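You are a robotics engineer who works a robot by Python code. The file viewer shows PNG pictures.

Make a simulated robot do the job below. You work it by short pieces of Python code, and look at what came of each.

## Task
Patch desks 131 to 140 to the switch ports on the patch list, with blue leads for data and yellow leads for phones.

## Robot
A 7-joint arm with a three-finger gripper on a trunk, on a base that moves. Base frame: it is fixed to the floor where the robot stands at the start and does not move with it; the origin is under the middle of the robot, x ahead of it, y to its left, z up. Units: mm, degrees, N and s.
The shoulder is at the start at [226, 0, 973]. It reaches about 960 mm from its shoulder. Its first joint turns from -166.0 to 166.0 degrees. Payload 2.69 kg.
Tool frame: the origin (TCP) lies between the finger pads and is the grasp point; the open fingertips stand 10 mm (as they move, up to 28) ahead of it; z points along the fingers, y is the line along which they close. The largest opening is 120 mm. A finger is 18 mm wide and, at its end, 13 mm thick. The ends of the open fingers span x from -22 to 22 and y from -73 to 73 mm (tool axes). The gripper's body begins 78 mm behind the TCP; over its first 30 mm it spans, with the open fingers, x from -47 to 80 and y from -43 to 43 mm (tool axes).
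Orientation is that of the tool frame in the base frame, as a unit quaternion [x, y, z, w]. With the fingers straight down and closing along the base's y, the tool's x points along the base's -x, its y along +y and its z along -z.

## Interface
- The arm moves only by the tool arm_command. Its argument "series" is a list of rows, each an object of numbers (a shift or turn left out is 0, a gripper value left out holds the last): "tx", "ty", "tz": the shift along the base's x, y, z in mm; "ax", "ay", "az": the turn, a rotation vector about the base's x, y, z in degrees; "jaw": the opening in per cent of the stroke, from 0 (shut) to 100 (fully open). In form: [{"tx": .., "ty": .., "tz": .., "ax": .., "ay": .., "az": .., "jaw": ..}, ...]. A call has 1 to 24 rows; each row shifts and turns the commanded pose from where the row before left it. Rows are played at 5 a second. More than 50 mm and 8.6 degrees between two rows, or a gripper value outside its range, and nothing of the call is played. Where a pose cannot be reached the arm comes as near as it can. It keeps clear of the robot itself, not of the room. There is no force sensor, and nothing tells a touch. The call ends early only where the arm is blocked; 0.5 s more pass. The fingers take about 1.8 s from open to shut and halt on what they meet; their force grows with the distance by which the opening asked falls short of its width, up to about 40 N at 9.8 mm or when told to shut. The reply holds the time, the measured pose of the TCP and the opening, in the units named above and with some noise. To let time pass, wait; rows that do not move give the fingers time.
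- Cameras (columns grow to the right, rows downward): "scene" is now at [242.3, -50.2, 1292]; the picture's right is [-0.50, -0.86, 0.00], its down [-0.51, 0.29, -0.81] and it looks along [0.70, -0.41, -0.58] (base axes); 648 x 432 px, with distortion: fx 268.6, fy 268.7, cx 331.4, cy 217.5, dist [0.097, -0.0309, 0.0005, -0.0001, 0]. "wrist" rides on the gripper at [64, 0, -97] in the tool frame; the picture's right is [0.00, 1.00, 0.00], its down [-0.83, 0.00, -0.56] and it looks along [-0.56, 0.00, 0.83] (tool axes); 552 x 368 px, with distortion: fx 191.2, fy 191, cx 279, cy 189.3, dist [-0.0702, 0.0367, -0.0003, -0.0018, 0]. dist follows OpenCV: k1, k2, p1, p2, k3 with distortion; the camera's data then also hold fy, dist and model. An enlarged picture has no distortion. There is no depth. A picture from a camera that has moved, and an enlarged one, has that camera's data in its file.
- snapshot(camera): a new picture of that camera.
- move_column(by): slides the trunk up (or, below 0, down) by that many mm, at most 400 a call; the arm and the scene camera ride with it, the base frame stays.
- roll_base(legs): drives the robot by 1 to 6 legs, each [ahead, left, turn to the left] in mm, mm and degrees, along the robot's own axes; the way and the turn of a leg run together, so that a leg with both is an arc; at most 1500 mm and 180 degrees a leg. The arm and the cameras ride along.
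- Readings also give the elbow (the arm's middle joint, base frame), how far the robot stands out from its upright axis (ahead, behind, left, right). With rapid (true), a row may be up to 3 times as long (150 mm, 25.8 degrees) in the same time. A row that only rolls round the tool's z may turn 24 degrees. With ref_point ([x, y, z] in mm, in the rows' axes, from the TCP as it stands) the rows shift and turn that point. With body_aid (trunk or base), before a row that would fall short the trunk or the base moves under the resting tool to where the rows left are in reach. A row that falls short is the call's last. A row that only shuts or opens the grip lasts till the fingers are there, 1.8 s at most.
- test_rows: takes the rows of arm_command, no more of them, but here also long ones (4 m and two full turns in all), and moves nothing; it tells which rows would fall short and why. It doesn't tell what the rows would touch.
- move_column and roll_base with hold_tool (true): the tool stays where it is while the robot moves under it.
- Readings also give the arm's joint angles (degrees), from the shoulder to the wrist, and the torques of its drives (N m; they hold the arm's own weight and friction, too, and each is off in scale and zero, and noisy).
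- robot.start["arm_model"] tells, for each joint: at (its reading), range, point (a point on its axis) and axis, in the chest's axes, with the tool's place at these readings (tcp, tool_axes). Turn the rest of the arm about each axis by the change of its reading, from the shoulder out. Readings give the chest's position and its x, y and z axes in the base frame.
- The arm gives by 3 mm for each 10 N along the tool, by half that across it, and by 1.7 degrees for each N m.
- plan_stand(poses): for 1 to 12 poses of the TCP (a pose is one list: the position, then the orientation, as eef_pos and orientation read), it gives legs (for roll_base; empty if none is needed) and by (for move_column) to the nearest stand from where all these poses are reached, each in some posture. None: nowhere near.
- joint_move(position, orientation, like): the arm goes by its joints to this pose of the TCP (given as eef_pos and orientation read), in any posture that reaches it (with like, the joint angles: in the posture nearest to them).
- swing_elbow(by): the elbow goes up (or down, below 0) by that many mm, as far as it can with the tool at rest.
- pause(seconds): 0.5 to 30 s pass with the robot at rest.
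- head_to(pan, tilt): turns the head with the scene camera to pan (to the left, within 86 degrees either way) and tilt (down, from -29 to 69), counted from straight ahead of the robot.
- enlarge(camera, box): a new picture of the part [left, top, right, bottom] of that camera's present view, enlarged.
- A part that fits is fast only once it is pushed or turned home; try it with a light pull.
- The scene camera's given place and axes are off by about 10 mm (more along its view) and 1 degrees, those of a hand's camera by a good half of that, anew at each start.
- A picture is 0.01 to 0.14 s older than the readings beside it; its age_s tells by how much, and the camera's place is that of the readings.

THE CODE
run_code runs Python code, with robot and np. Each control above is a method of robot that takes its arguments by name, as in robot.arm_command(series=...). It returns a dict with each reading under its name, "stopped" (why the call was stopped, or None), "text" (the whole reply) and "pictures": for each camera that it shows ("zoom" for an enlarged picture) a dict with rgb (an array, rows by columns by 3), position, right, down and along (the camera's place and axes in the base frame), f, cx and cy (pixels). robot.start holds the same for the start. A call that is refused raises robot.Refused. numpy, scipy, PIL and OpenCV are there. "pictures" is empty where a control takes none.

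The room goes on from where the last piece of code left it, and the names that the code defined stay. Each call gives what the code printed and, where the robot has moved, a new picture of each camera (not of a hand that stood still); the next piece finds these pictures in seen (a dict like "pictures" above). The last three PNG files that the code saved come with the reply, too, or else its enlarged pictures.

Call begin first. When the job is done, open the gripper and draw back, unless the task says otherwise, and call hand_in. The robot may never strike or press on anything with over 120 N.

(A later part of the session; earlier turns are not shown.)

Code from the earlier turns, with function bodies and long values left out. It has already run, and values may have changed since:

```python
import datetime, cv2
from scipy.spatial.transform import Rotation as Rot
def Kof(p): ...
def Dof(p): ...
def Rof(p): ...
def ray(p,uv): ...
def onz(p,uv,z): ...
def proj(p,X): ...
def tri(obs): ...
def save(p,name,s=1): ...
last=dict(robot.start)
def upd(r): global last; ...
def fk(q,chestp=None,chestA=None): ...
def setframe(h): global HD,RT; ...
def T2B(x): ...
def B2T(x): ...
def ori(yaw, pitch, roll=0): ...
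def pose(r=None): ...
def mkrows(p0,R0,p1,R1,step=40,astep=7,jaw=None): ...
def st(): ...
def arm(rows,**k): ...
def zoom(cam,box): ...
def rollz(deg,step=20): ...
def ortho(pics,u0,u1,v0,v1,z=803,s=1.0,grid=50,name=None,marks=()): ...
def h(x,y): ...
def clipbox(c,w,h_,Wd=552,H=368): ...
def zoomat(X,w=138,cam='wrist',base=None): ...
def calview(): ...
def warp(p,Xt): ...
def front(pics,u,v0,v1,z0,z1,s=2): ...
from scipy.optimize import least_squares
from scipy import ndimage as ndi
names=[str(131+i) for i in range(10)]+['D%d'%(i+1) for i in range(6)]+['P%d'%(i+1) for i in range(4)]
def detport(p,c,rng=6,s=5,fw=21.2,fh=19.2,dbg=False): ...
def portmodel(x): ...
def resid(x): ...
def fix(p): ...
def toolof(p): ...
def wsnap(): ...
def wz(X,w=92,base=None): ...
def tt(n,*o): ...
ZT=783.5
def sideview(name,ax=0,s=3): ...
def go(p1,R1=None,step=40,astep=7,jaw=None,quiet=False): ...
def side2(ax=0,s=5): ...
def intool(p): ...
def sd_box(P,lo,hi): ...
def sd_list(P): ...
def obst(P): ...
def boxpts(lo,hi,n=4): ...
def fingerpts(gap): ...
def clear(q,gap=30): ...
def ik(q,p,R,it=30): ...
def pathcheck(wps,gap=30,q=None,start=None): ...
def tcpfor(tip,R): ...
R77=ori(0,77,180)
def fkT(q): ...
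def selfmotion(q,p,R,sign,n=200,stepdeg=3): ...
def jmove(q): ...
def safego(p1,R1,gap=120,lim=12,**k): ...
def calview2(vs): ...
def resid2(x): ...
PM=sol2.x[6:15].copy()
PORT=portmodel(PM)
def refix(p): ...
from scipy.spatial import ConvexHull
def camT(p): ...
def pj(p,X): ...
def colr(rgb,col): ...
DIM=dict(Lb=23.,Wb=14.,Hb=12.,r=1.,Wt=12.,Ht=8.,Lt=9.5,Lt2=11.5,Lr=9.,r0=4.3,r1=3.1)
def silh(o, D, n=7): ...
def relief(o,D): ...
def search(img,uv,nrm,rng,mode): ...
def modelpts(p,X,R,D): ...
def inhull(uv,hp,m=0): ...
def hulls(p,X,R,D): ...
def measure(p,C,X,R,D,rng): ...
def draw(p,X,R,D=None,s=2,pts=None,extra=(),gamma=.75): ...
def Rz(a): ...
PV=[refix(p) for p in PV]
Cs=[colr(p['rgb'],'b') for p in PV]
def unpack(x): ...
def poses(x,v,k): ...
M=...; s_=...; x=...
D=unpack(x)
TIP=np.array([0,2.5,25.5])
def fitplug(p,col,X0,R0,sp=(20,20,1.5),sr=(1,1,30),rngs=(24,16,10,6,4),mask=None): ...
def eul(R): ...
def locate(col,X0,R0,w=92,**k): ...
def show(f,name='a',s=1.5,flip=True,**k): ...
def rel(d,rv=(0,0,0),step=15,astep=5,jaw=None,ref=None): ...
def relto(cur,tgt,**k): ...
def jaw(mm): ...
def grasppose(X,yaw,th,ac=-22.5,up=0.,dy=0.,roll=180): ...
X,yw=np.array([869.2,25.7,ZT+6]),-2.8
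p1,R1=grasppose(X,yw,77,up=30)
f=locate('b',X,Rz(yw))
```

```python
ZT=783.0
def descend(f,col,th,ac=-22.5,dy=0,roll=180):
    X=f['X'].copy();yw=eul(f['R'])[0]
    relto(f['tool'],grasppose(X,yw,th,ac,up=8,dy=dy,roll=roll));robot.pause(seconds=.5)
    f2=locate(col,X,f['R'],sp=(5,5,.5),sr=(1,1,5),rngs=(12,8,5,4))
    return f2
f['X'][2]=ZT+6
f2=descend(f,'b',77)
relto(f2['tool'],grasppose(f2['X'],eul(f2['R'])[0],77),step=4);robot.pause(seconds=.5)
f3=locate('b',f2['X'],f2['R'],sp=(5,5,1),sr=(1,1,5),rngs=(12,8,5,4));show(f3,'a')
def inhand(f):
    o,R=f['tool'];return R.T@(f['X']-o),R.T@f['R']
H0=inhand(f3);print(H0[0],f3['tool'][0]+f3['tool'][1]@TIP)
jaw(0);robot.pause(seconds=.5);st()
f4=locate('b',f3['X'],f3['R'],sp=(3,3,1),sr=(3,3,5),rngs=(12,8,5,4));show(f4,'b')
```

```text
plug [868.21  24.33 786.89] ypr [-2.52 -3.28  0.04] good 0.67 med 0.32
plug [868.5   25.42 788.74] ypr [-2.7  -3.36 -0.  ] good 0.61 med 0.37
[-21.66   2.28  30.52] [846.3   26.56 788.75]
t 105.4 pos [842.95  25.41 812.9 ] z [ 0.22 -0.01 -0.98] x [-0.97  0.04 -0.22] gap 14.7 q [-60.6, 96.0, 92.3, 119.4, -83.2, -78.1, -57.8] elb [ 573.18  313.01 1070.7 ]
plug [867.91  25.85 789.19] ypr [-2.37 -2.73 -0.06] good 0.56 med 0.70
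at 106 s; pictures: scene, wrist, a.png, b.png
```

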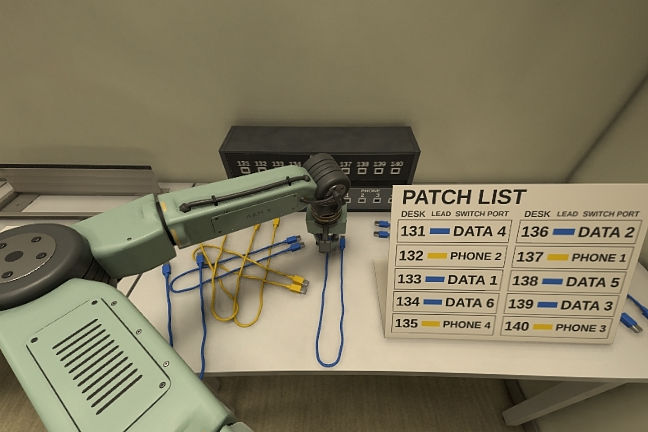

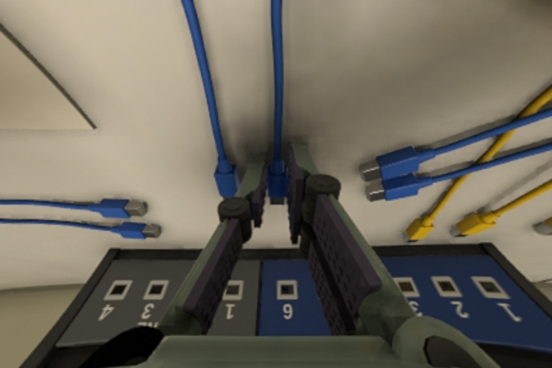

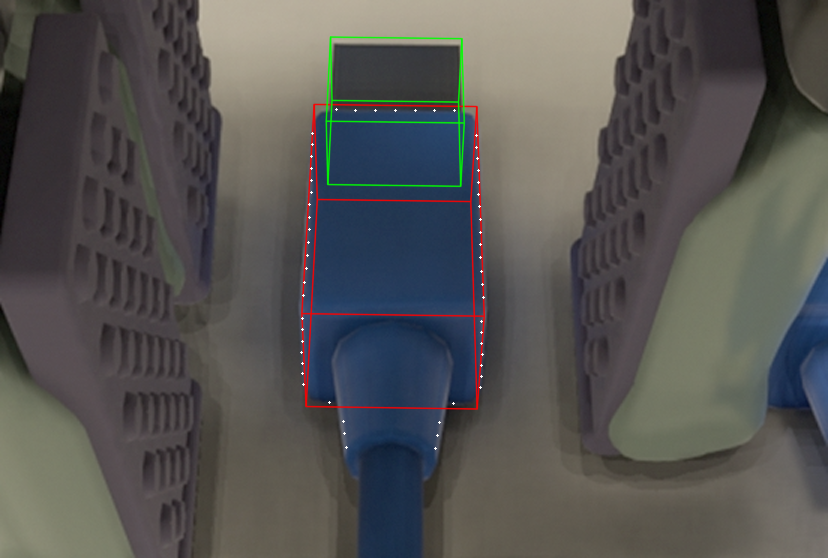

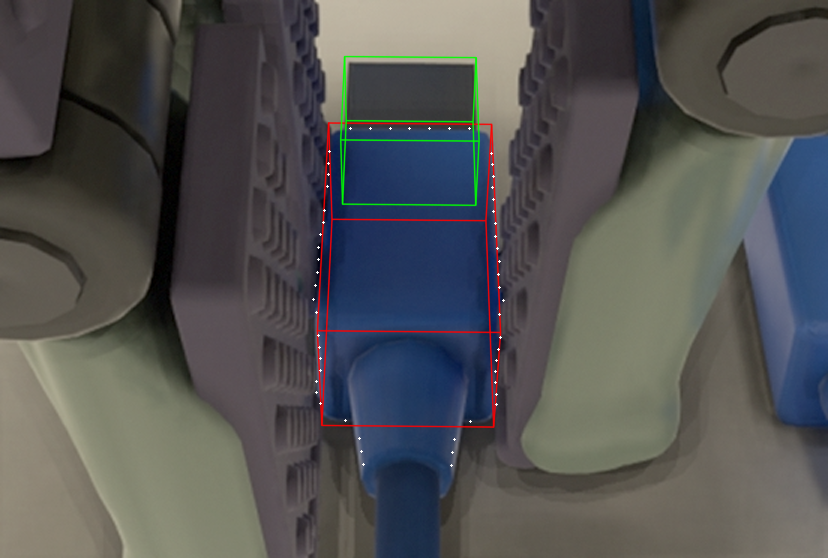

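```python
def tippts(p,X,R,D):
    o=R.T@(camT(p)[0]-X);P=[];Tn=[];sz=1 if o[2]>0 else -1
    for y in np.linspace(-4.5,4.5,8): P.append([D['Lt'],y,sz*D['Ht']/2]);Tn.append([0,1,0])
    for s in(-1,1):
        zz=sz*(D['Ht']/2-.3) if o[1]*s<6 else -sz*(D['Ht']/2-.3)
        for x_ in np.linspace(3.5,10,5): P.append([x_,s*D['Wt']/2,zz]);Tn.append([1,0,0])
    return np.array(P),np.array(Tn,float)
def allpts(p,X,R,D): return np.vstack([modelpts(p,X,R,D)[0],tippts(p,X,R,D)[0]])
def measure2(p,C,G,X,R,D,rng,tip=True):
    m,n2,ok=measure(p,C,X,R,D,rng)
    P,Tn=tippts(p,X,R,D);uv=pj(p,P@R.T+X);tg=pj(p,(P+.05*Tn)@R.T+X)-uv;tg/=np.linalg.norm(tg,axis=1)[:,None];n3=np.c_[tg[:,1],-tg[:,0]]
    d,s=search(G,uv,n3,min(rng,7),'abs');ok3=(s>.035)&~inhull(uv,hulls(p,X,R,D)[0],2)&tip
    return np.vstack([m,uv+d[:,None]*n3]),np.vstack([n2,n3]),np.r_[ok,ok3]
def colr(rgb,col):
    f=ndi.gaussian_filter(rgb.astype(np.float32),(.7,.7,0));R_,G_,B_=f[...,0],f[...,1],f[...,2]
    if col=='b': return np.clip((B_-R_)/(B_+R_+25)-.03,0,.3)/.3
    return np.clip(((R_+G_)/2-B_)/((R_+G_)/2+B_+20)-.2,0,.35)/.35
def gray(rgb): return np.log(ndi.gaussian_filter(rgb.astype(np.float32).mean(-1),.7)+15)
def fitplug(p,col,X0,R0,sp=(20,20,.7),sr=(.7,.7,30),rngs=(24,16,10,6,4,4),mask=None,D=None):
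    D=D or DIM;C=colr(p['rgb'],col);G=gray(p['rgb']);x=np.zeros(6);X0=np.array(X0,float);pr=1/np.r_[sp,sr]
    def ps(x): return X0+R0@x[:3],R0@Rot.from_rotvec(x[3:],degrees=True).as_matrix()
    for rng in rngs:
        X,R=ps(x);m,n2,ok=measure2(p,C,G,X,R,D,rng,tip=rng<=8);P=allpts(p,X,R,D)
        if mask is not None: ok&=mask(P)
        def res(y):
            X,R=ps(y);return ((pj(p,P@R.T+X)-m)*n2).sum(1)[ok]
        for it in range(8):
            r=res(x);J=np.array([(res(x+1e-3*e)-r)/1e-3 for e in np.eye(6)]).T;c=max(1.,rng/(2+it));w=1/(1+(r/c)**2)/4
            x=x-np.linalg.solve(J.T@(w[:,None]*J)+np.diag(pr**2),J.T@(w*r)+pr**2*x)
    e=np.abs(res(x));X,R=ps(x)
    return dict(X=X,R=R,pts=m[ok],good=float((e<1.2).sum()/len(P)),med=float(np.median(e)) if len(e) else 9,p=p,res=(P[ok],res(x)))
for ff in (f,f2,f3):
    g=fitplug(ff['p'],'b',[ff['X'][0],ff['X'][1],ZT+6],Rz(-2.6),sp=(5,5,3),sr=(.01,.01,5),rngs=(12,8,6,4,4))
    g2=fitplug(ff['p'],'b',g['X'],g['R'],sp=(5,5,3),sr=(5,5,5),rngs=(6,4,4))
    print(g['X'],g['good'],g['med'],'|',g2['X'],eul(g2['R']),g2['good'],g2['med'])
P,r=g['res'];print(np.c_[P,r][::2].round(1).tolist())
show(g,'a',s=2)
```

```text
[869.17  24.46 787.27] 0.7727272727272727 0.22775781321280542 | [869.36  24.48 787.06] [-2.58 -0.32  0.31] 0.7840909090909091 0.24842385202674466
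[868.58  24.32 786.15] 0.6931818181818182 0.32622125214271624 | [868.77  24.35 785.98] [-2.46 -0.16  0.35] 0.7159090909090909 0.3018651923624229
[868.83  25.43 788.07] 0.6704545454545454 0.4553290337283156 | [868.91  25.46 788.01] [-2.58 -0.05  0.34] 0.6704545454545454 0.4820433485619335
[[-20.6, -7.0, 5.1, -0.1], [-17.8, -7.0, 5.1, 0.6], [-15.1, -7.0, 5.1, -0.1], [-12.3, -7.0, 5.1, 0.4], [-9.5, -7.0, 5.1, 0.4], [-6.7, -7.0, 5.1, -0.3], [-4.0, -7.0, 5.1, 0.1], [-20.6, 7.0, 5.1, 0.9], [-17.8, 7.0, 5.1, 1.0], [-15.1, 7.0, 5.1, 1.4], [-12.3, 7.0, 5.1, 1.1], [-9.5, 7.0, 5.1, 1.5], [-6.7, 7.0, 5.1, 0.1], [-4.0, 7.0, 5.1, -0.1], [-23.0, -5.1, -5.6, -2.8], [-0.3, -5.1, 5.8, -0.7], [-0.3, -1.7, 5.8, -0.5], [-0.3, 1.7, 5.8, -0.2], [-0.3, 5.1, 5.8, -0.0], [-22.3, -7.0, -2.8, -2.0], [-22.3, -7.0, 0.0, -0.4], [-22.3, -7.0, 2.8, 0.6], [-22.3, 7.0, -4.2, -1.4], [-22.3, 7.0, -1.4, -1.8], [-22.3, 7.0, 1.4, -0.5], [-22.3, 7.0, 4.2, -1.0], [-30.1, -3.6, 0.0, -0.1], [-28.9, 3.8, -0.0, -0.1], [-31.3, 3.5, -0.0, -0.7], [11.0, -3.2, 4.0, -0.1], [11.0, -0.6, 4.0, -0.0], [11.0, 1.9, 4.0, -0.1], [11.0, 4.5, 4.0, -0.1], [5.1, -6.0, 3.7, -1.0], [8.4, -6.0, 3.7, -0.8], [3.5, 6.0, 3.7, 1.9], [6.8, 6.0, 3.7, 2.1], [10.0, 6.0, 3.7, 2.2]]
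at 106 s; pictures: a.png
```

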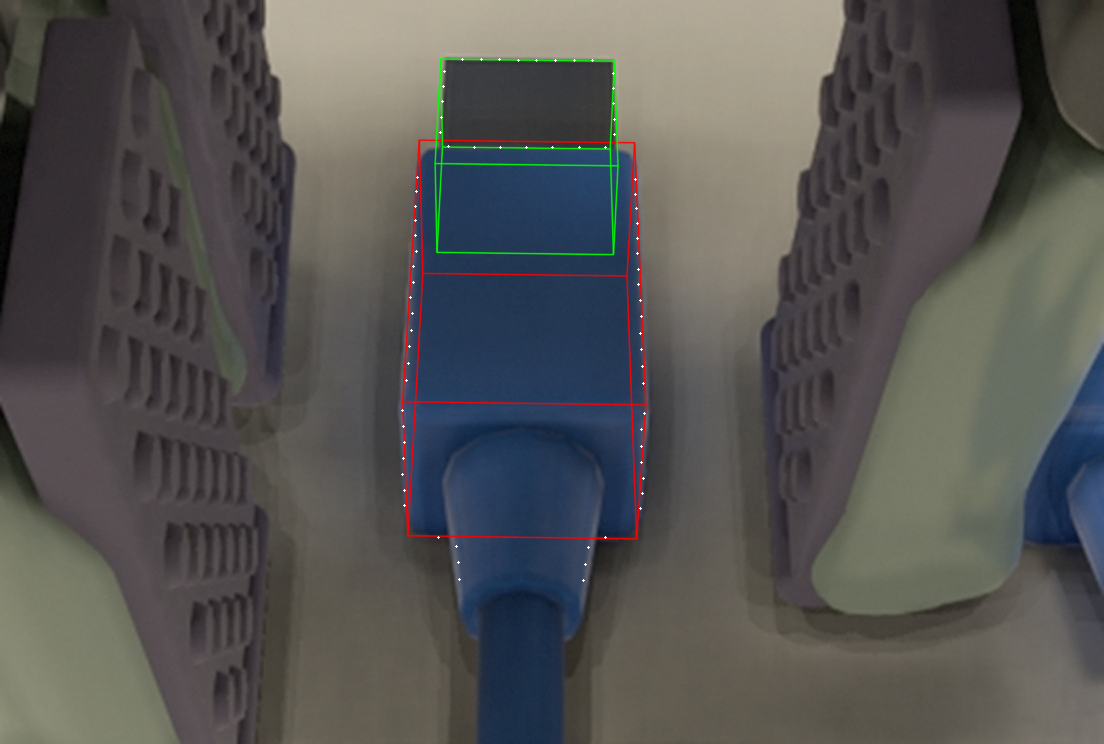

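```python
ZT=782.0
g['tool']=f3['tool'];HAND=inhand(g);COL='b'
def panelfix(b,n,zs=None,verbose=True):
    c=PORT[n];zs=list(zs or [])
    for dv in(-105,105):
        X=c+[0,dv,0]
        if -200<X[1]<290: zs.append(wz(X,150,base=b))
    zs.append(wz(c+[0,0,100 if n[0] in 'DP' else -100],280,base=b))
    ob=[]
    for z in zs:
        for m in names:
            d=detport(z,PORT[m],rng=4)
            if d is not None and abs(d[2]-21.2)<.9 and abs(d[3]-19.4)<1.0:
                o=B2T(z['position']);r_=d[0]-o;ob.append((m,o,r_/np.linalg.norm(r_)))
    if len(ob)<2: print('few ports',[o[0] for o in ob]);return None
    def res(x): return np.r_[np.concatenate([np.cross(Rot.from_rotvec(x[3:],degrees=True).apply(PORT[m]-c)+c+x[:3]-o,r_) for m,o,r_ in ob]),x[:3]*.05,x[3:]*1.]
    s_=least_squares(res,np.zeros(6),loss='soft_l1',f_scale=.15)
    if verbose: print('panel d',s_.x,[o[0] for o in ob],'rms %.2f'%np.sqrt(np.mean(s_.fun[:-6]**2)))
    return s_.x[:3]
def handmask(P): return ~((np.abs(P[:,1])>6.5)&(P[:,0]<0)&(P[:,0]>-23.5))
def look(n=None,tight=True):
    b=wsnap();o,R=toolof(b);X0=o+R@HAND[0];R0=R@HAND[1]
    z=wz(X0+R0@[-3,0,0],92,base=b)
    f=fitplug(z,COL,X0,R0,sp=(1,1,1) if tight else (4,4,4),sr=(2,2,3) if tight else (10,10,10),rngs=(12,8,5,4,4),mask=handmask);f['tool']=(o,R)
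    print('in hand shift',R0.T@(f['X']-X0),'ypr',eul(f['R']),'good %.2f med %.2f'%(f['good'],f['med']),'gap',last['finger_gap'])
    if n:
        d=panelfix(b,n,[z]);f['d']=d
        if d is not None: f['port']=PORT[n]+d;print('body front - port',f['X']-f['port'])
    return f
RP=Rz(PM[3])
def toolfor(X,R,H=None):
    H=H or HAND;Rt=R@H[1].T;return np.array(X,float)-Rt@H[0],Rt
def showp(f,name='a',s=1.5):
    ex=[]
    if f.get('port') is not None:
        c=f['port'];q=[c+[0,a*6.5,b*4.5] for a,b in((1,1),(1,-1),(-1,-1),(-1,1))];ex=[(q[i],q[(i+1)%4],(255,0,255)) for i in range(4)]
    show(f,name,s,extra=ex)
rel([0,0,45],step=15);robot.pause(seconds=.5);k=look()
p1,R1=toolfor(PORT['D6']+[-13.5-10,0,0],RP);print(pathcheck([(p1,R1)],gap=15))
go(p1,R1,step=20);robot.pause(seconds=.5);k=look('D6');showp(k)
```

```text
in hand shift [ 0.07  0.03 -0.05] ypr [-2.75 -0.51 -0.38] good 0.31 med 0.47 gap 14.7
({'wrist-panel': 39, 'hand-panel': 25, 'fing-panel': 24}, array([-52.,  98.,  89., 102., -88., -81., -51.]), 0.0)
in hand shift [0.25 0.14 0.05] ypr [ 0.   -2.3  -0.35] good 0.27 med 0.57 gap 14.7
panel d [-1.35 -0.28  0.35 -0.14 -0.    0.01] ['P2', 'P3', 'D3', 'D4', 'D4', 'P2'] rms 0.03
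body front - port [-25.41  -0.61  -2.53]
at 110 s; pictures: scene, wrist, a.png
```

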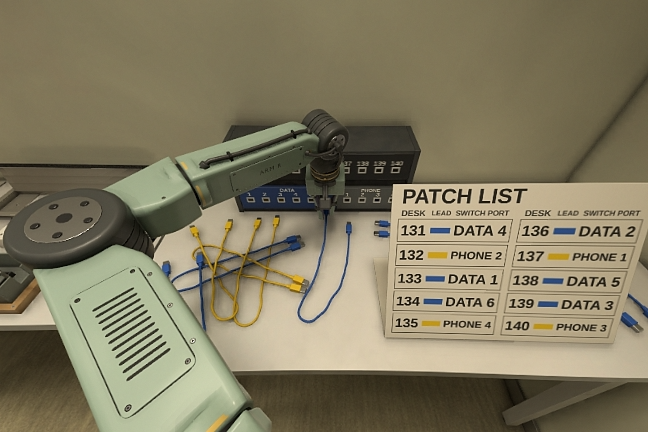

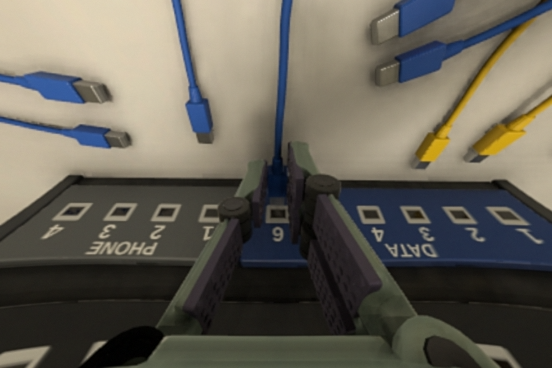

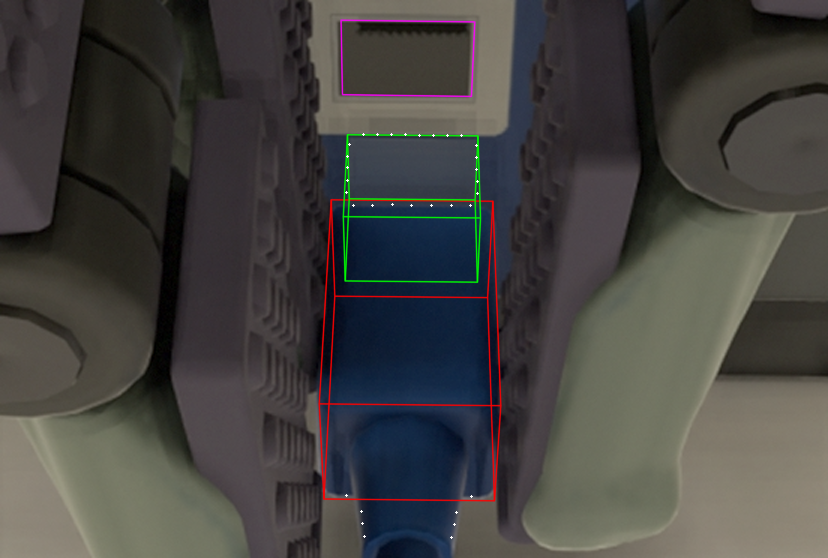

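```python
def held(f): 
    o,R=f['tool'];return o+R@HAND[0],R@HAND[1]
def align(k,dist,rot=True,dz=0,dy=0,step=5):
    X,R=held(k);tgt=k['port']+RP@[dist,dy,dz]
    t=toolfor(tgt,RP if rot else R);relto(k['tool'],t,step=step);robot.pause(seconds=.5)
def rep(k):
    X,R=held(k);print('held: front-port',RP.T@(X-k['port']),'ypr',eul(RP.T@R))
rep(k);align(k,-16.5);k=look('D6');rep(k);showp(k)
```

```text
held: front-port [-25.65  -0.72  -2.59] ypr [-0.15 -0.07 -0.13]
in hand shift [0.13 0.24 0.01] ypr [ 0.57 -1.44  0.25] good 0.31 med 0.44 gap 14.7
panel d [-2.52  0.36  0.6  -0.12 -0.    0.01] ['P2', 'P3', 'D3', 'D4', 'D4', 'P2'] rms 0.03
body front - port [-16.44  -0.27  -0.14]
held: front-port [-16.57  -0.49  -0.15] ypr [ 0.32 -0.04  0.37]
at 111 s; pictures: scene, wrist, a.png
```

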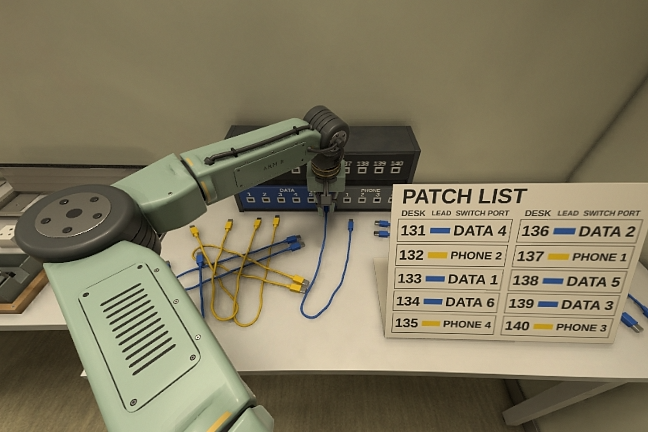

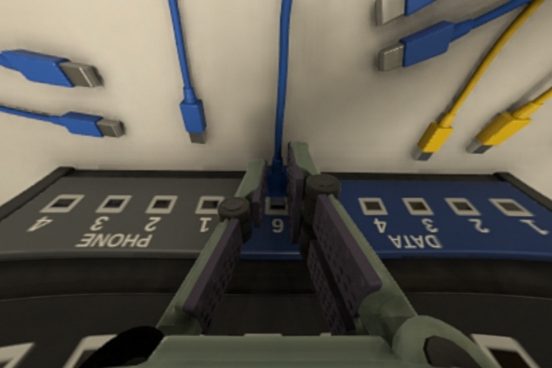

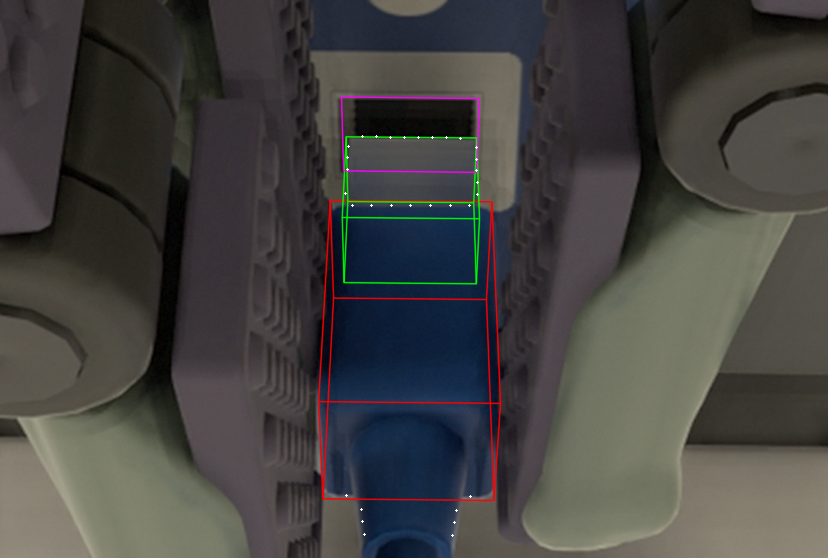

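```python
print(last['joint torques'])
rel(RP@[9.5,0.3,0.1],step=1.5);robot.pause(seconds=.5);k=look('D6');rep(k);showp(k,'a');print(last['joint torques'])
X,R=held(k);e=RP.T@(X-k['port'])
if e[0]>-8.5:
    rel(RP@[-e[0]-1,0,0],step=1.);robot.pause(seconds=.5);k=look('D6');rep(k);showp(k,'b');print(last['joint torques'])
```

```text
[-0.29, 17.11, -10.29, 0.13, 0.35, 0.22, 0.36]
in hand shift [-0.18  0.15 -0.4 ] ypr [0.55 3.89 0.26] good 0.32 med 0.51 gap 14.7
panel d [-1.98 -0.48  1.43 -0.16 -0.    0.12] ['P2', 'D3', 'D4', 'D4', 'P1'] rms 0.02
body front - port [-8.14  0.11 -0.22]
held: front-port [-7.96 -0.02  0.18] ypr [0.46 0.03 0.37]
[-0.23, 17.66, -10.63, -0.67, 0.73, 0.75, 0.36]
in hand shift [-0.1   0.31  0.06] ypr [ 0.61 -0.07 -0.23] good 0.15 med 0.36 gap 14.7
panel d [-1.74 -0.08  0.19 -0.12 -0.    0.01] ['P2', 'D3', 'D4', 'D4', 'P1'] rms 0.02
body front - port [-2.35  0.28  0.36]
held: front-port [-2.25 -0.03  0.3 ] ypr [0.28 0.4  0.37]
[0.36, 18.82, -11.49, -2.2, 1.68, 1.71, 0.41]
at 116 s; pictures: scene, wrist, a.png, b.png
```

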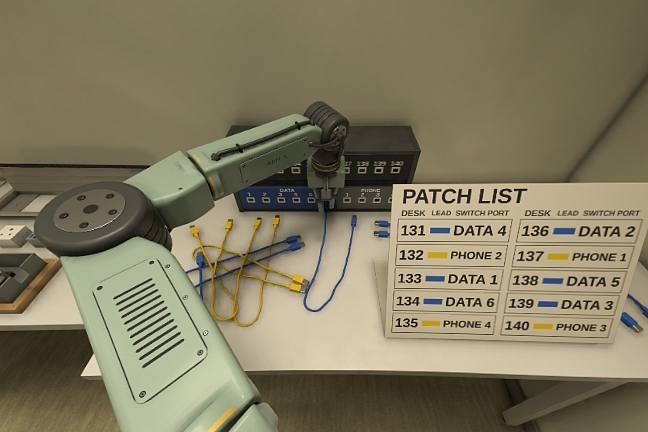

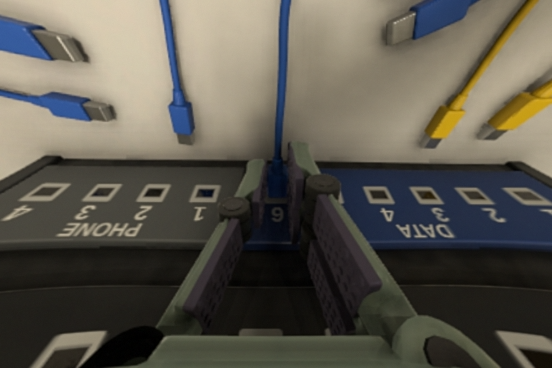

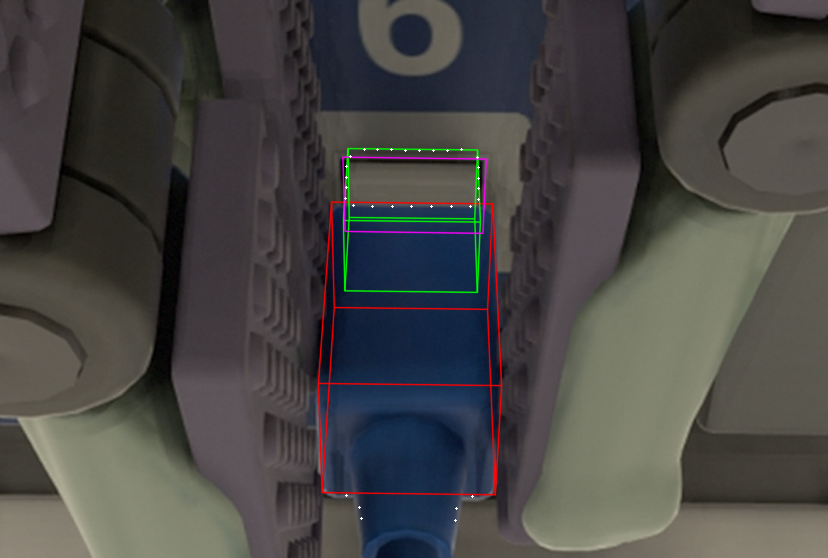

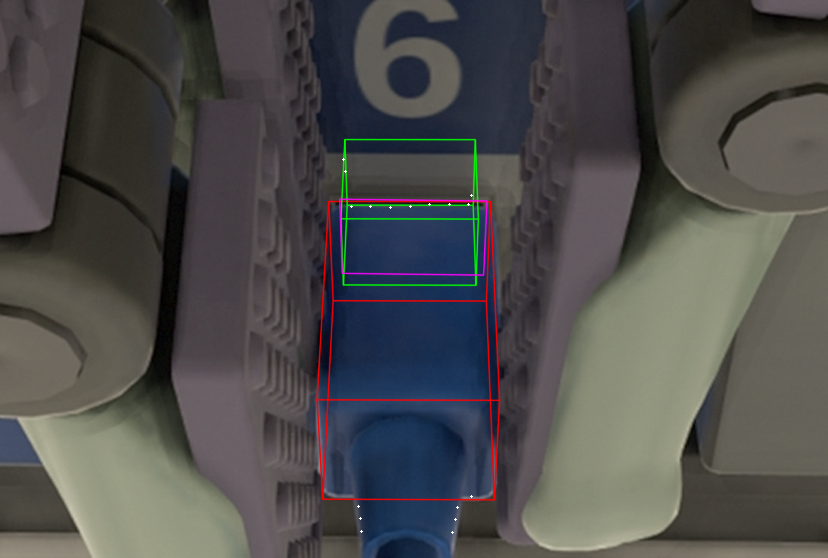

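```python
def torq(n=2): return np.mean([upd(robot.pause(seconds=.5))['joint torques'] for _ in range(n)],0)
def force(t,t0,X):
    _,_,pts,ax=fk(last['joint angles']);J=np.cross(ax,T2B(X)-pts)/1000;w=1/np.array([.4,.4,.3,.2,.08,.08,.08])
    return B2T(np.linalg.lstsq(J*w[:,None],(np.array(t)-t0)*w,rcond=None)[0])
def depth(n):
    b=wsnap();k=dict(tool=toolof(b));d=panelfix(b,n,verbose=False);k['port']=PORT[n]+d;X,R=held(k);k['e']=RP.T@(X-k['port']);k['ypr']=eul(RP.T@R);return k
t0=np.array([-0.29,17.11,-10.29,0.13,0.35,0.22,0.36])
for i in range(6):
    rel(RP@[1,0,0]);t=torq();k=depth('D6');Fv=force(t,t0,k['port']);print(i,k['e'],k['ypr'],'F',Fv)
    if np.linalg.norm(Fv)>24: break
k=look('D6');showp(k)
```

```text
0 [-1.99 -0.03  0.33] [0.29 0.4  0.38] F [ 7.56 -0.3   0.29]
1 [-0.64 -0.07  0.3 ] [0.36 0.47 0.47] F [ 7.53 -0.22  0.41]
2 [-0.22 -0.05  0.29] [0.36 0.59 0.41] F [10.15 -0.5   0.01]
3 [-0.21 -0.03  0.31] [0.36 0.67 0.42] F [11.2  -0.37  0.49]
4 [-0.16  0.03  0.35] [0.27 0.87 0.39] F [13.45 -0.57  0.62]
5 [-0.14  0.03  0.34] [0.29 0.96 0.44] F [16.71 -1.08 -1.46]
in hand shift [0.05 0.14 0.01] ypr [ 0.2  -0.72  0.03] good 0.18 med 0.29 gap 14.7
panel d [-1.93 -0.91  1.36 -0.12 -0.    0.04] ['P2', 'D3', 'D4', 'D4'] rms 0.03
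body front - port [-0.09  0.17  0.36]
at 124 s; pictures: scene, wrist, a.png
```

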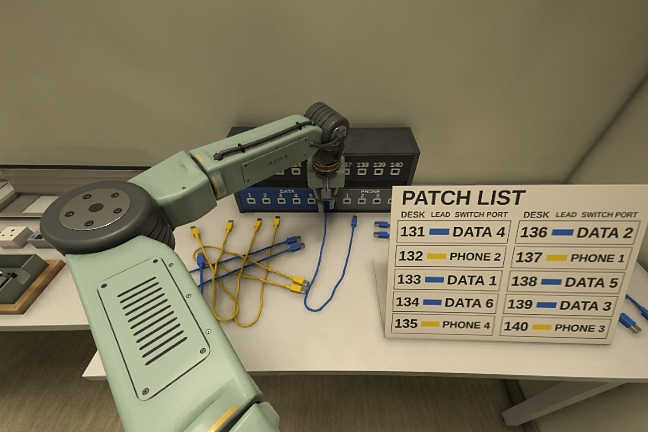

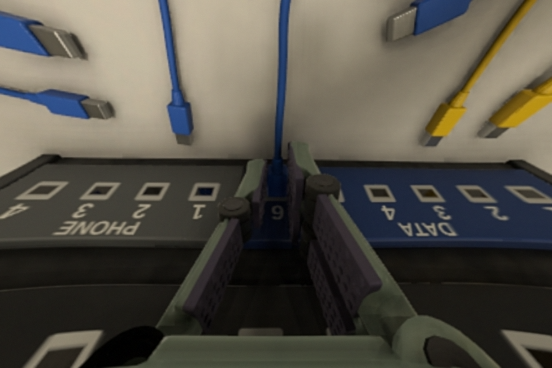

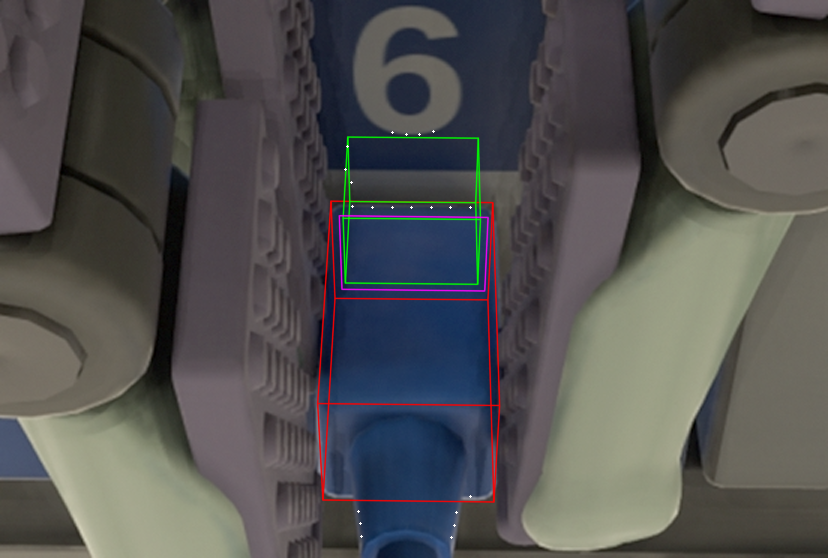

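```python
for d_ in (4,2,1,1,1):
    rel(RP@[-d_,0,0],step=1.5);t=torq();k=depth('D6');Fv=force(t,t0,k['port']);print(d_,k['e'],k['ypr'],'F',Fv)
    if Fv[0]<-3 or k['e'][0]<-.7: break
```

```text
4 [-0.15 -0.1   0.25] [0.48 0.17 0.47] F [ 5.79 -0.43 -0.69]
2 [-0.15 -0.09  0.24] [0.49 0.08 0.44] F [ 2.79 -0.12  0.73]
1 [-0.19 -0.02  0.2 ] [ 0.44 -0.25  0.25] F [-2.75  0.24  0.89]
1 [-0.24  0.06  0.18] [ 0.3  -0.39  0.32] F [-5.1   0.42  1.08]
at 131 s; pictures: scene, wrist, 322_zoom.png, 323_zoom.png, 324_zoom.png
```

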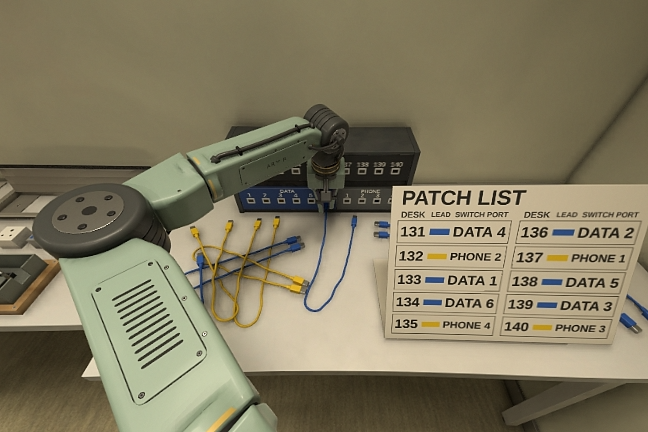

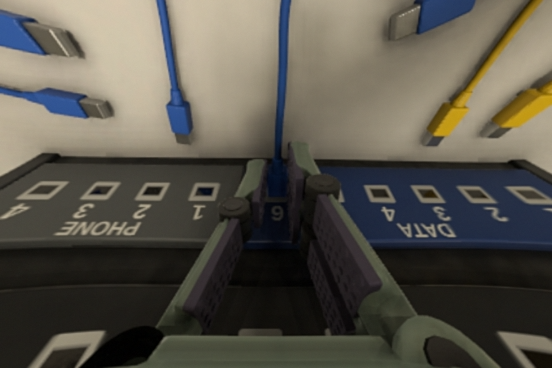

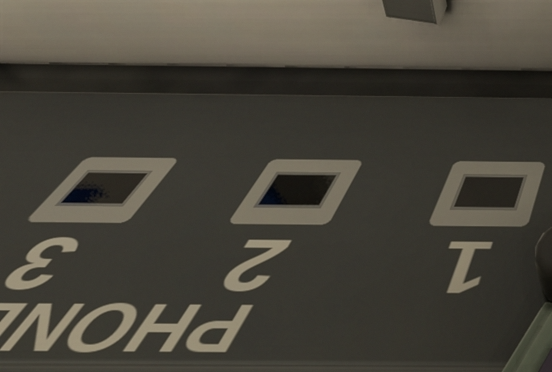

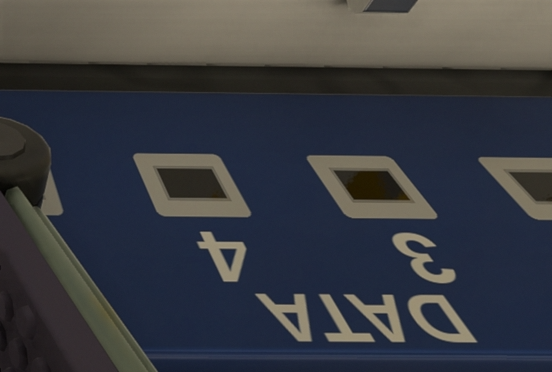

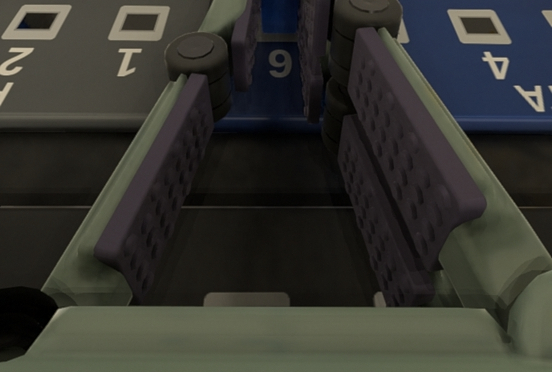

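```python
rel(RP@[5,0,0],step=1.5);rel(RP@[-3,0,0],step=1.5);jaw(28)
rel([-14,0,35],step=12);robot.pause(seconds=.5)
def seated(n,col,name='a'):
    b=wsnap();d=panelfix(b,n,verbose=False);X=PORT[n]+d;z=wz(X+[-10,0,0],92,base=b)
    f=fitplug(z,col,X,RP,sp=(3,.3,.3),sr=(.5,.5,.5),rngs=(8,5,4,4));f['port']=X
    print(n,'seated: front-port',RP.T@(f['X']-X),'good %.2f'%f['good'])
    if name: showp(f,name,s=1)
    return f
seated('D6','b');DONE={'D6':'b'}
go([800,150,1030],R77,jaw=100);st()
```

```text
D6 seated: front-port [-0.05  0.1   0.08] good 0.44
t 136.1 pos [ 800.79  148.08 1025.8 ] z [ 0.23 -0.   -0.97] x [-0.97 -0.   -0.23] gap 119.9 q [-79.0, 106.8, 65.9, 112.4, -107.2, -94.4, -38.9] elb [ 462.11  344.14 1150.6 ]
at 136 s; pictures: scene, wrist, a.png
```

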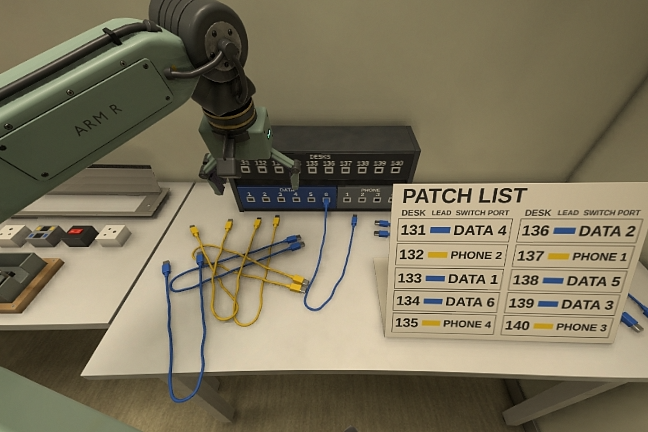

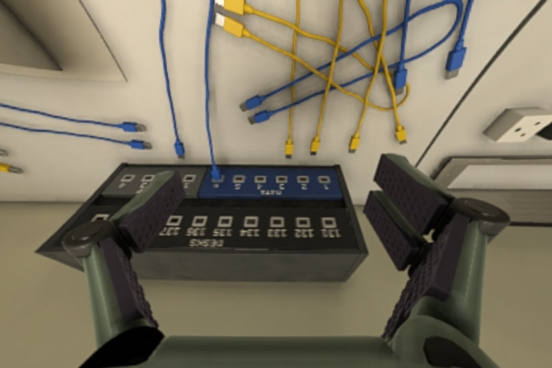

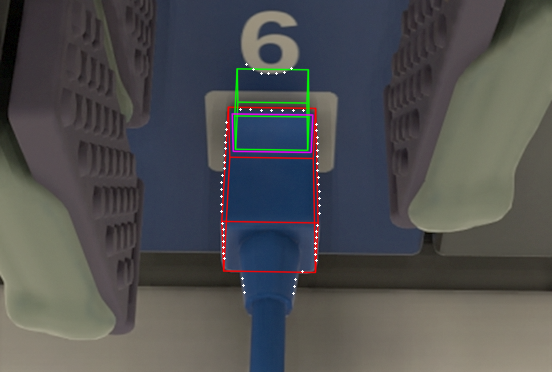

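```python
def survey(u0=560,u1=990,v0=-120,v1=460,s=1.8,name='a',z=None,marks=()):
    robot.pause(seconds=.5);b=wsnap();pics=[b]
    cs=proj(b,T2B([[u,v,ZT] for u in(u0,u1) for v in(v0,v1)]));l,t=np.clip(cs.min(0),0,[552,368]);r_,bt=np.clip(cs.max(0),0,[552,368])
    for y in np.arange(t,bt-8,100):
        for x_ in np.arange(l,r_-8,150): pics.append(fix(zoom('wrist',clipbox((x_+78,y+52),162,108))))
    ortho(pics,u0,u1,v0,v1,z=z or ZT+8,s=s,name=name,marks=marks);return pics
RS=ori(0,112,180)
safego([700,180,1080],RS);SP=survey();st()
```

```text
UNSAFE {} [ -84.  121.   75.  104. -134. -110.  -29.] 0.085
Traceback (most recent call last):
  File "code45", line 9, in <module>
    safego([700,180,1080],RS);SP=survey();st()
    ~~~~~~^^^^^^^^^^^^^^^^^^^
  File "code31", line 4, in safego
    if (w and min(w.values())<lim) or e>.01: print('UNSAFE',w,q,e);raise RuntimeError('unsafe')
                                                                   ^^^^^^^^^^^^^^^^^^^^^^^^^^^^
RuntimeError: unsafe
at 136 s; pictures: none, as the robot has not moved
```

```python
RS=ori(0,100,180);PS=np.array([760,180,1000.])
safego(PS,RS);SP=survey();st()
```

```text
t 137.4 pos [ 758.94  180.34 1003.2 ] z [-0.18 -0.   -0.98] x [-0.98 -0.    0.18] gap 119.9 q [-75.1, 107.9, 74.0, 102.5, -117.1, -109.6, -33.7] elb [ 486.81  338.08 1151.7 ]
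at 138 s; pictures: scene, wrist, a.png
```

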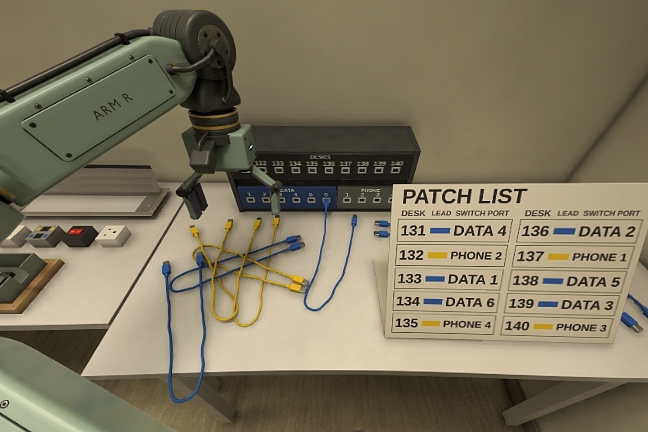

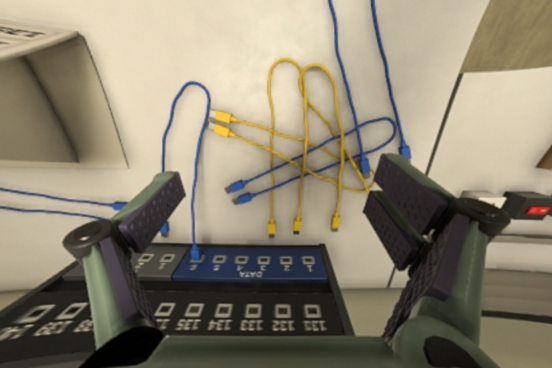

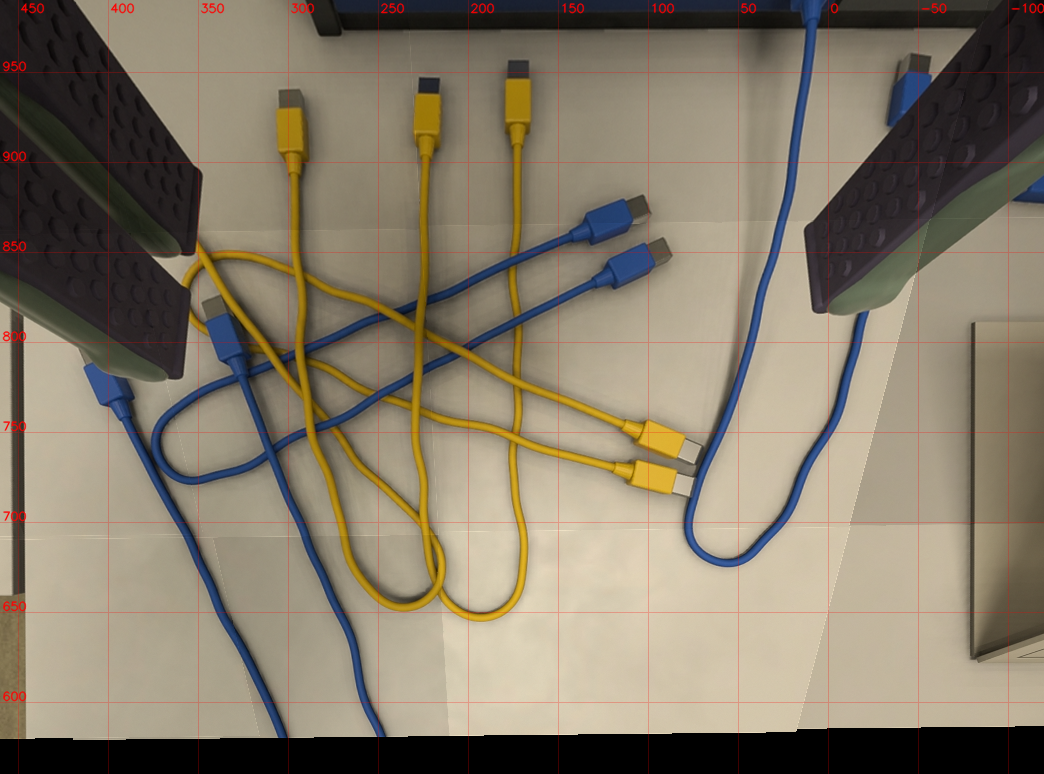

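```python
safego([850,270,930],ori(0,95,180));robot.pause(seconds=.5);b=wsnap()
pics=[b]+[wz([u,v,ZT+8],130,base=b) for u in(730,800,860) for v in(340,260,190)]
ortho(pics,700,900,140,430,z=ZT+8,s=3.8,name='a');
```

```text
at 140 s; pictures: scene, wrist, a.png
```

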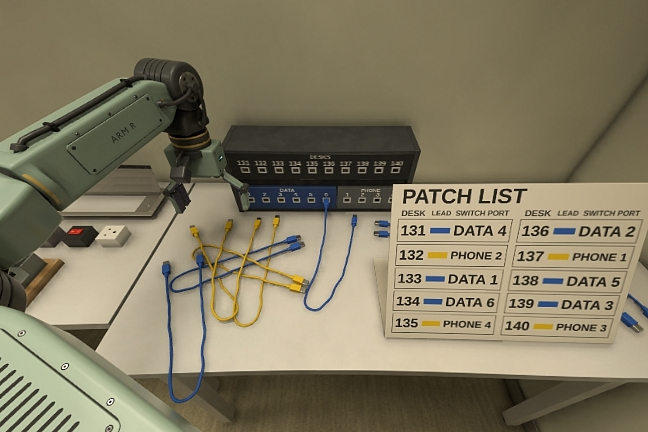

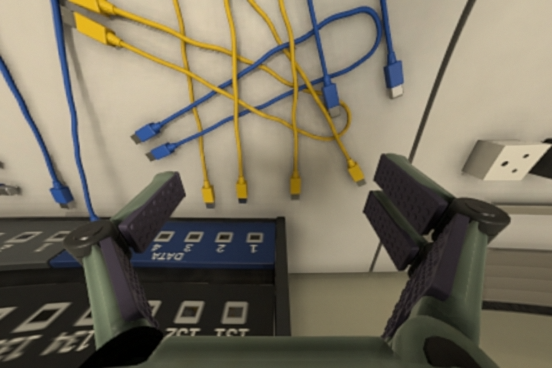

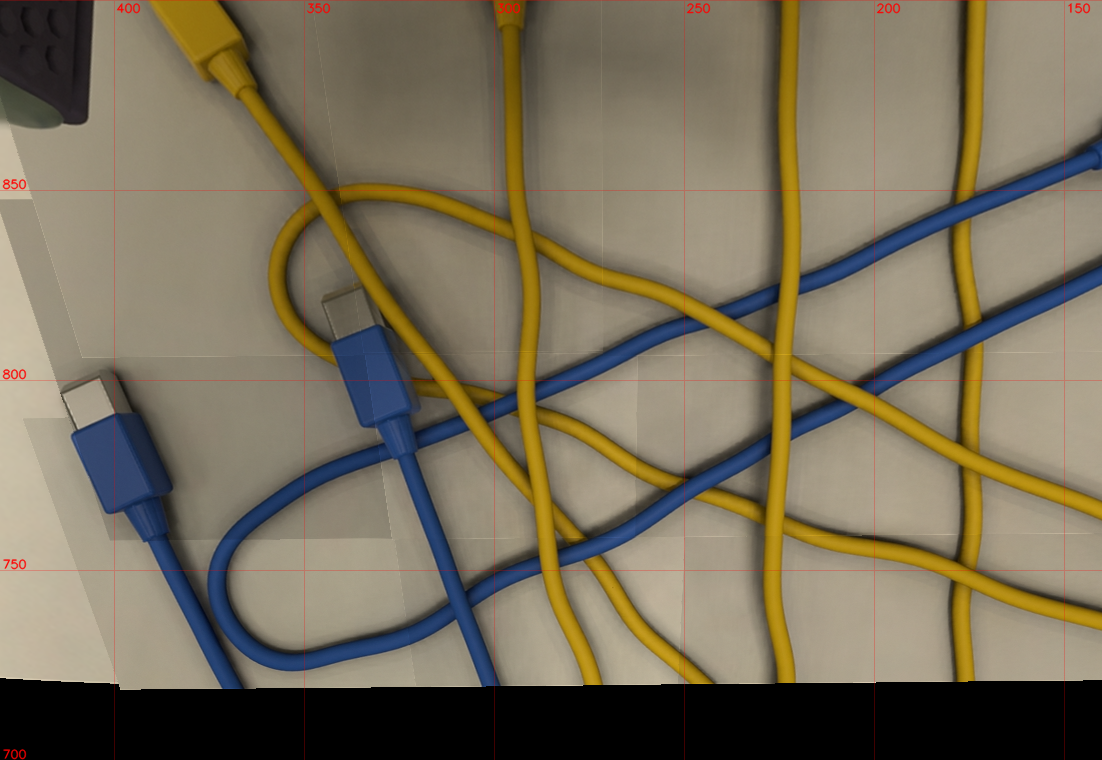

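```python
def tipnow():
    o,R=toolof(wsnap());return o+R@TIP,R
def gotip(tip,R,fine=False,gap=30,lim=12,**k):
    p=np.array(tip,float)-R@TIP;safego(p,R,gap=gap,lim=lim,**k)
    if fine:
        robot.pause(seconds=.5);relto(toolof(wsnap()),(p,R))
def touchdown(maxd=8,thr=2.5,step=1.):
    t0=torq(2);d=0
    while d<maxd:
        rel([0,0,-step]);d+=step;t=torq(1);Fv=force(t,t0,pose()[0]+pose()[1]@TIP)
        if Fv[2]<-thr: break
    print('touch after',d,'F',Fv,'tip',tipnow()[0]);return Fv
def footprint(tip,R,gap):
    ex=[]
    for x0,x1,y0,y1 in((-9,9,-gap/2-13,-gap/2),(4,22,gap/2,gap/2+13),(-22,-4,gap/2,gap/2+13)):
        q=[np.array(tip)+R@[a,b,0] for a,b in((x0,y0),(x1,y0),(x1,y1),(x0,y1))];ex+=[(q[i],q[(i+1)%4],(255,0,255)) for i in range(4)]
    return ex
def peek(X=None,w=138,name='a',ex=(),s=1.):
    if X is None: X=tipnow()[0]
    z=wz(X,w);save(draw(z,None,None,s=s,extra=ex)[::-1,::-1],name);return z
Ra=ori(90,90,180);A=np.array([653,236,ZT])
gotip([700,236,920],ori(45,90,180),jaw=17);gotip(A+[0,0,40],Ra,fine=True);robot.pause(seconds=.5)
peek(A,138,'a',footprint(A,Ra,20),1.3);st()
```

```text
t 144.1 pos [657.93 237.   846.9 ] z [ 0. -0. -1.] x [ 0. -1.  0.] gap 20.5 q [-103.4, 105.4, 88.0, 130.4, -103.1, -81.3, -116.6] elb [ 321.58  365.87 1127.6 ]
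at 145 s; pictures: scene, wrist, a.png
```

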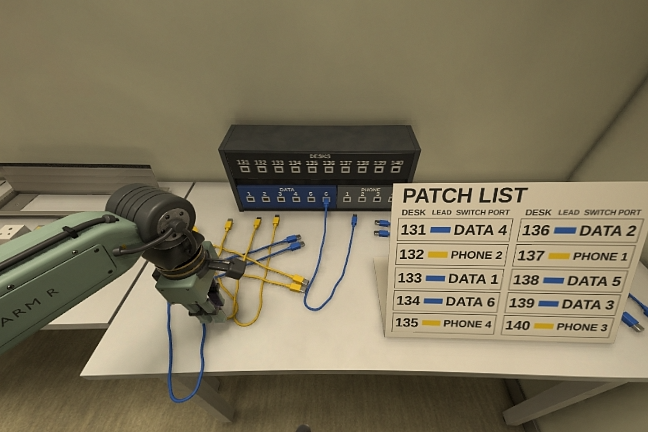

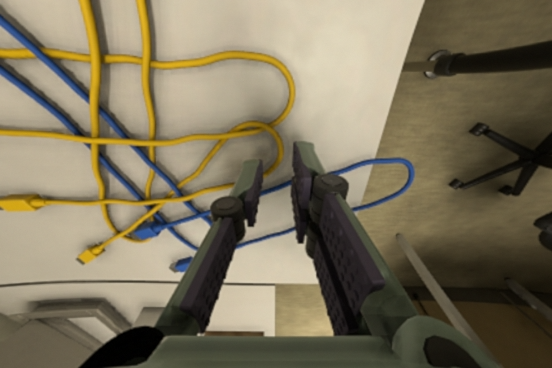

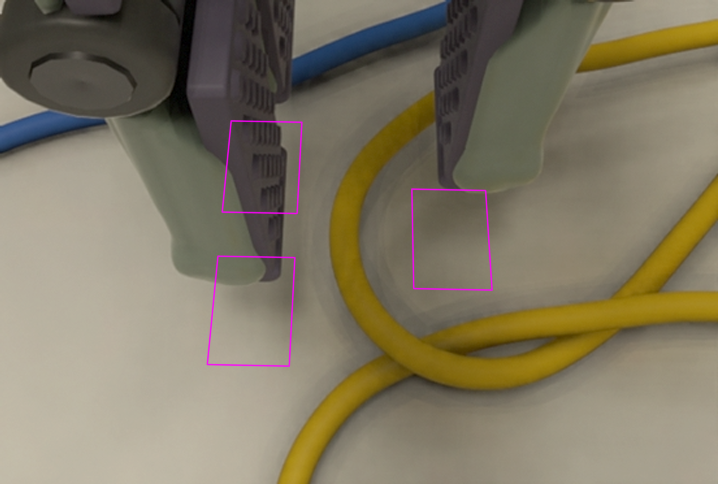

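```python
rel([0,0,-36]);touchdown();rel([0,0,.7]);jaw(0);st()
rel([-15,-5,60],step=10);rel([-25,-8,70],step=10);st()
```

```text
touch after 6.0 F [-0.04 -0.54 -5.07] tip [653.55 234.91 781.65]
t 153.2 pos [657.25 237.58 806.8 ] z [ 0.  0. -1.] x [ 0. -1. -0.] gap 2.8 q [-102.1, 102.4, 93.9, 131.1, -96.9, -78.9, -118.2] elb [ 330.14  371.55 1105.8 ]
t 157.1 pos [616.07 223.55 938.4 ] z [ 0. -0. -1.] x [ 0. -1.  0.] gap 2.8 q [-111.1, 108.2, 71.8, 133.2, -115.5, -89.9, -115.3] elb [ 274.41  347.25 1157.8 ]
at 158 s; pictures: scene, wrist
```

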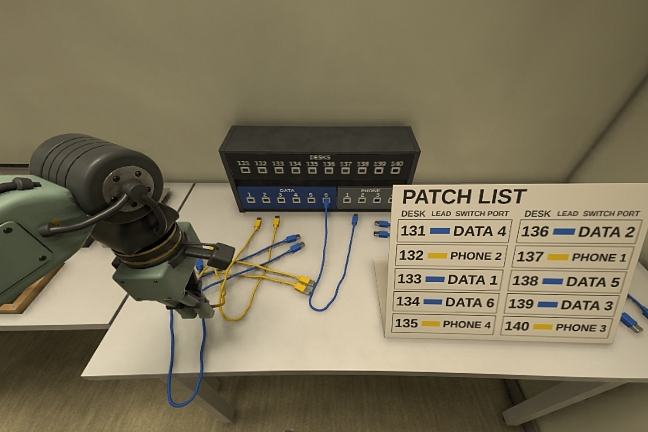

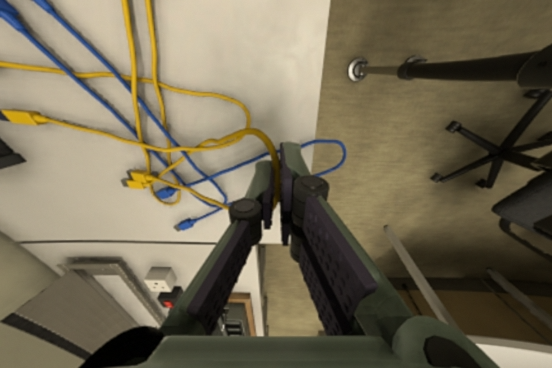

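```python
rel([15,0,90],step=10);st()
z=zoom('wrist',[60,70,330,250]);save(z['rgb'],'a',1.5)
```

```text
t 159.9 pos [ 632.34  223.58 1026.8 ] z [ 0.  0. -1.] x [ 0. -1. -0.] gap 2.8 q [-106.5, 110.5, 61.2, 123.1, -123.3, -100.6, -115.5] elb [ 303.42  346.15 1175.2 ]
at 161 s; pictures: scene, wrist, a.png
```

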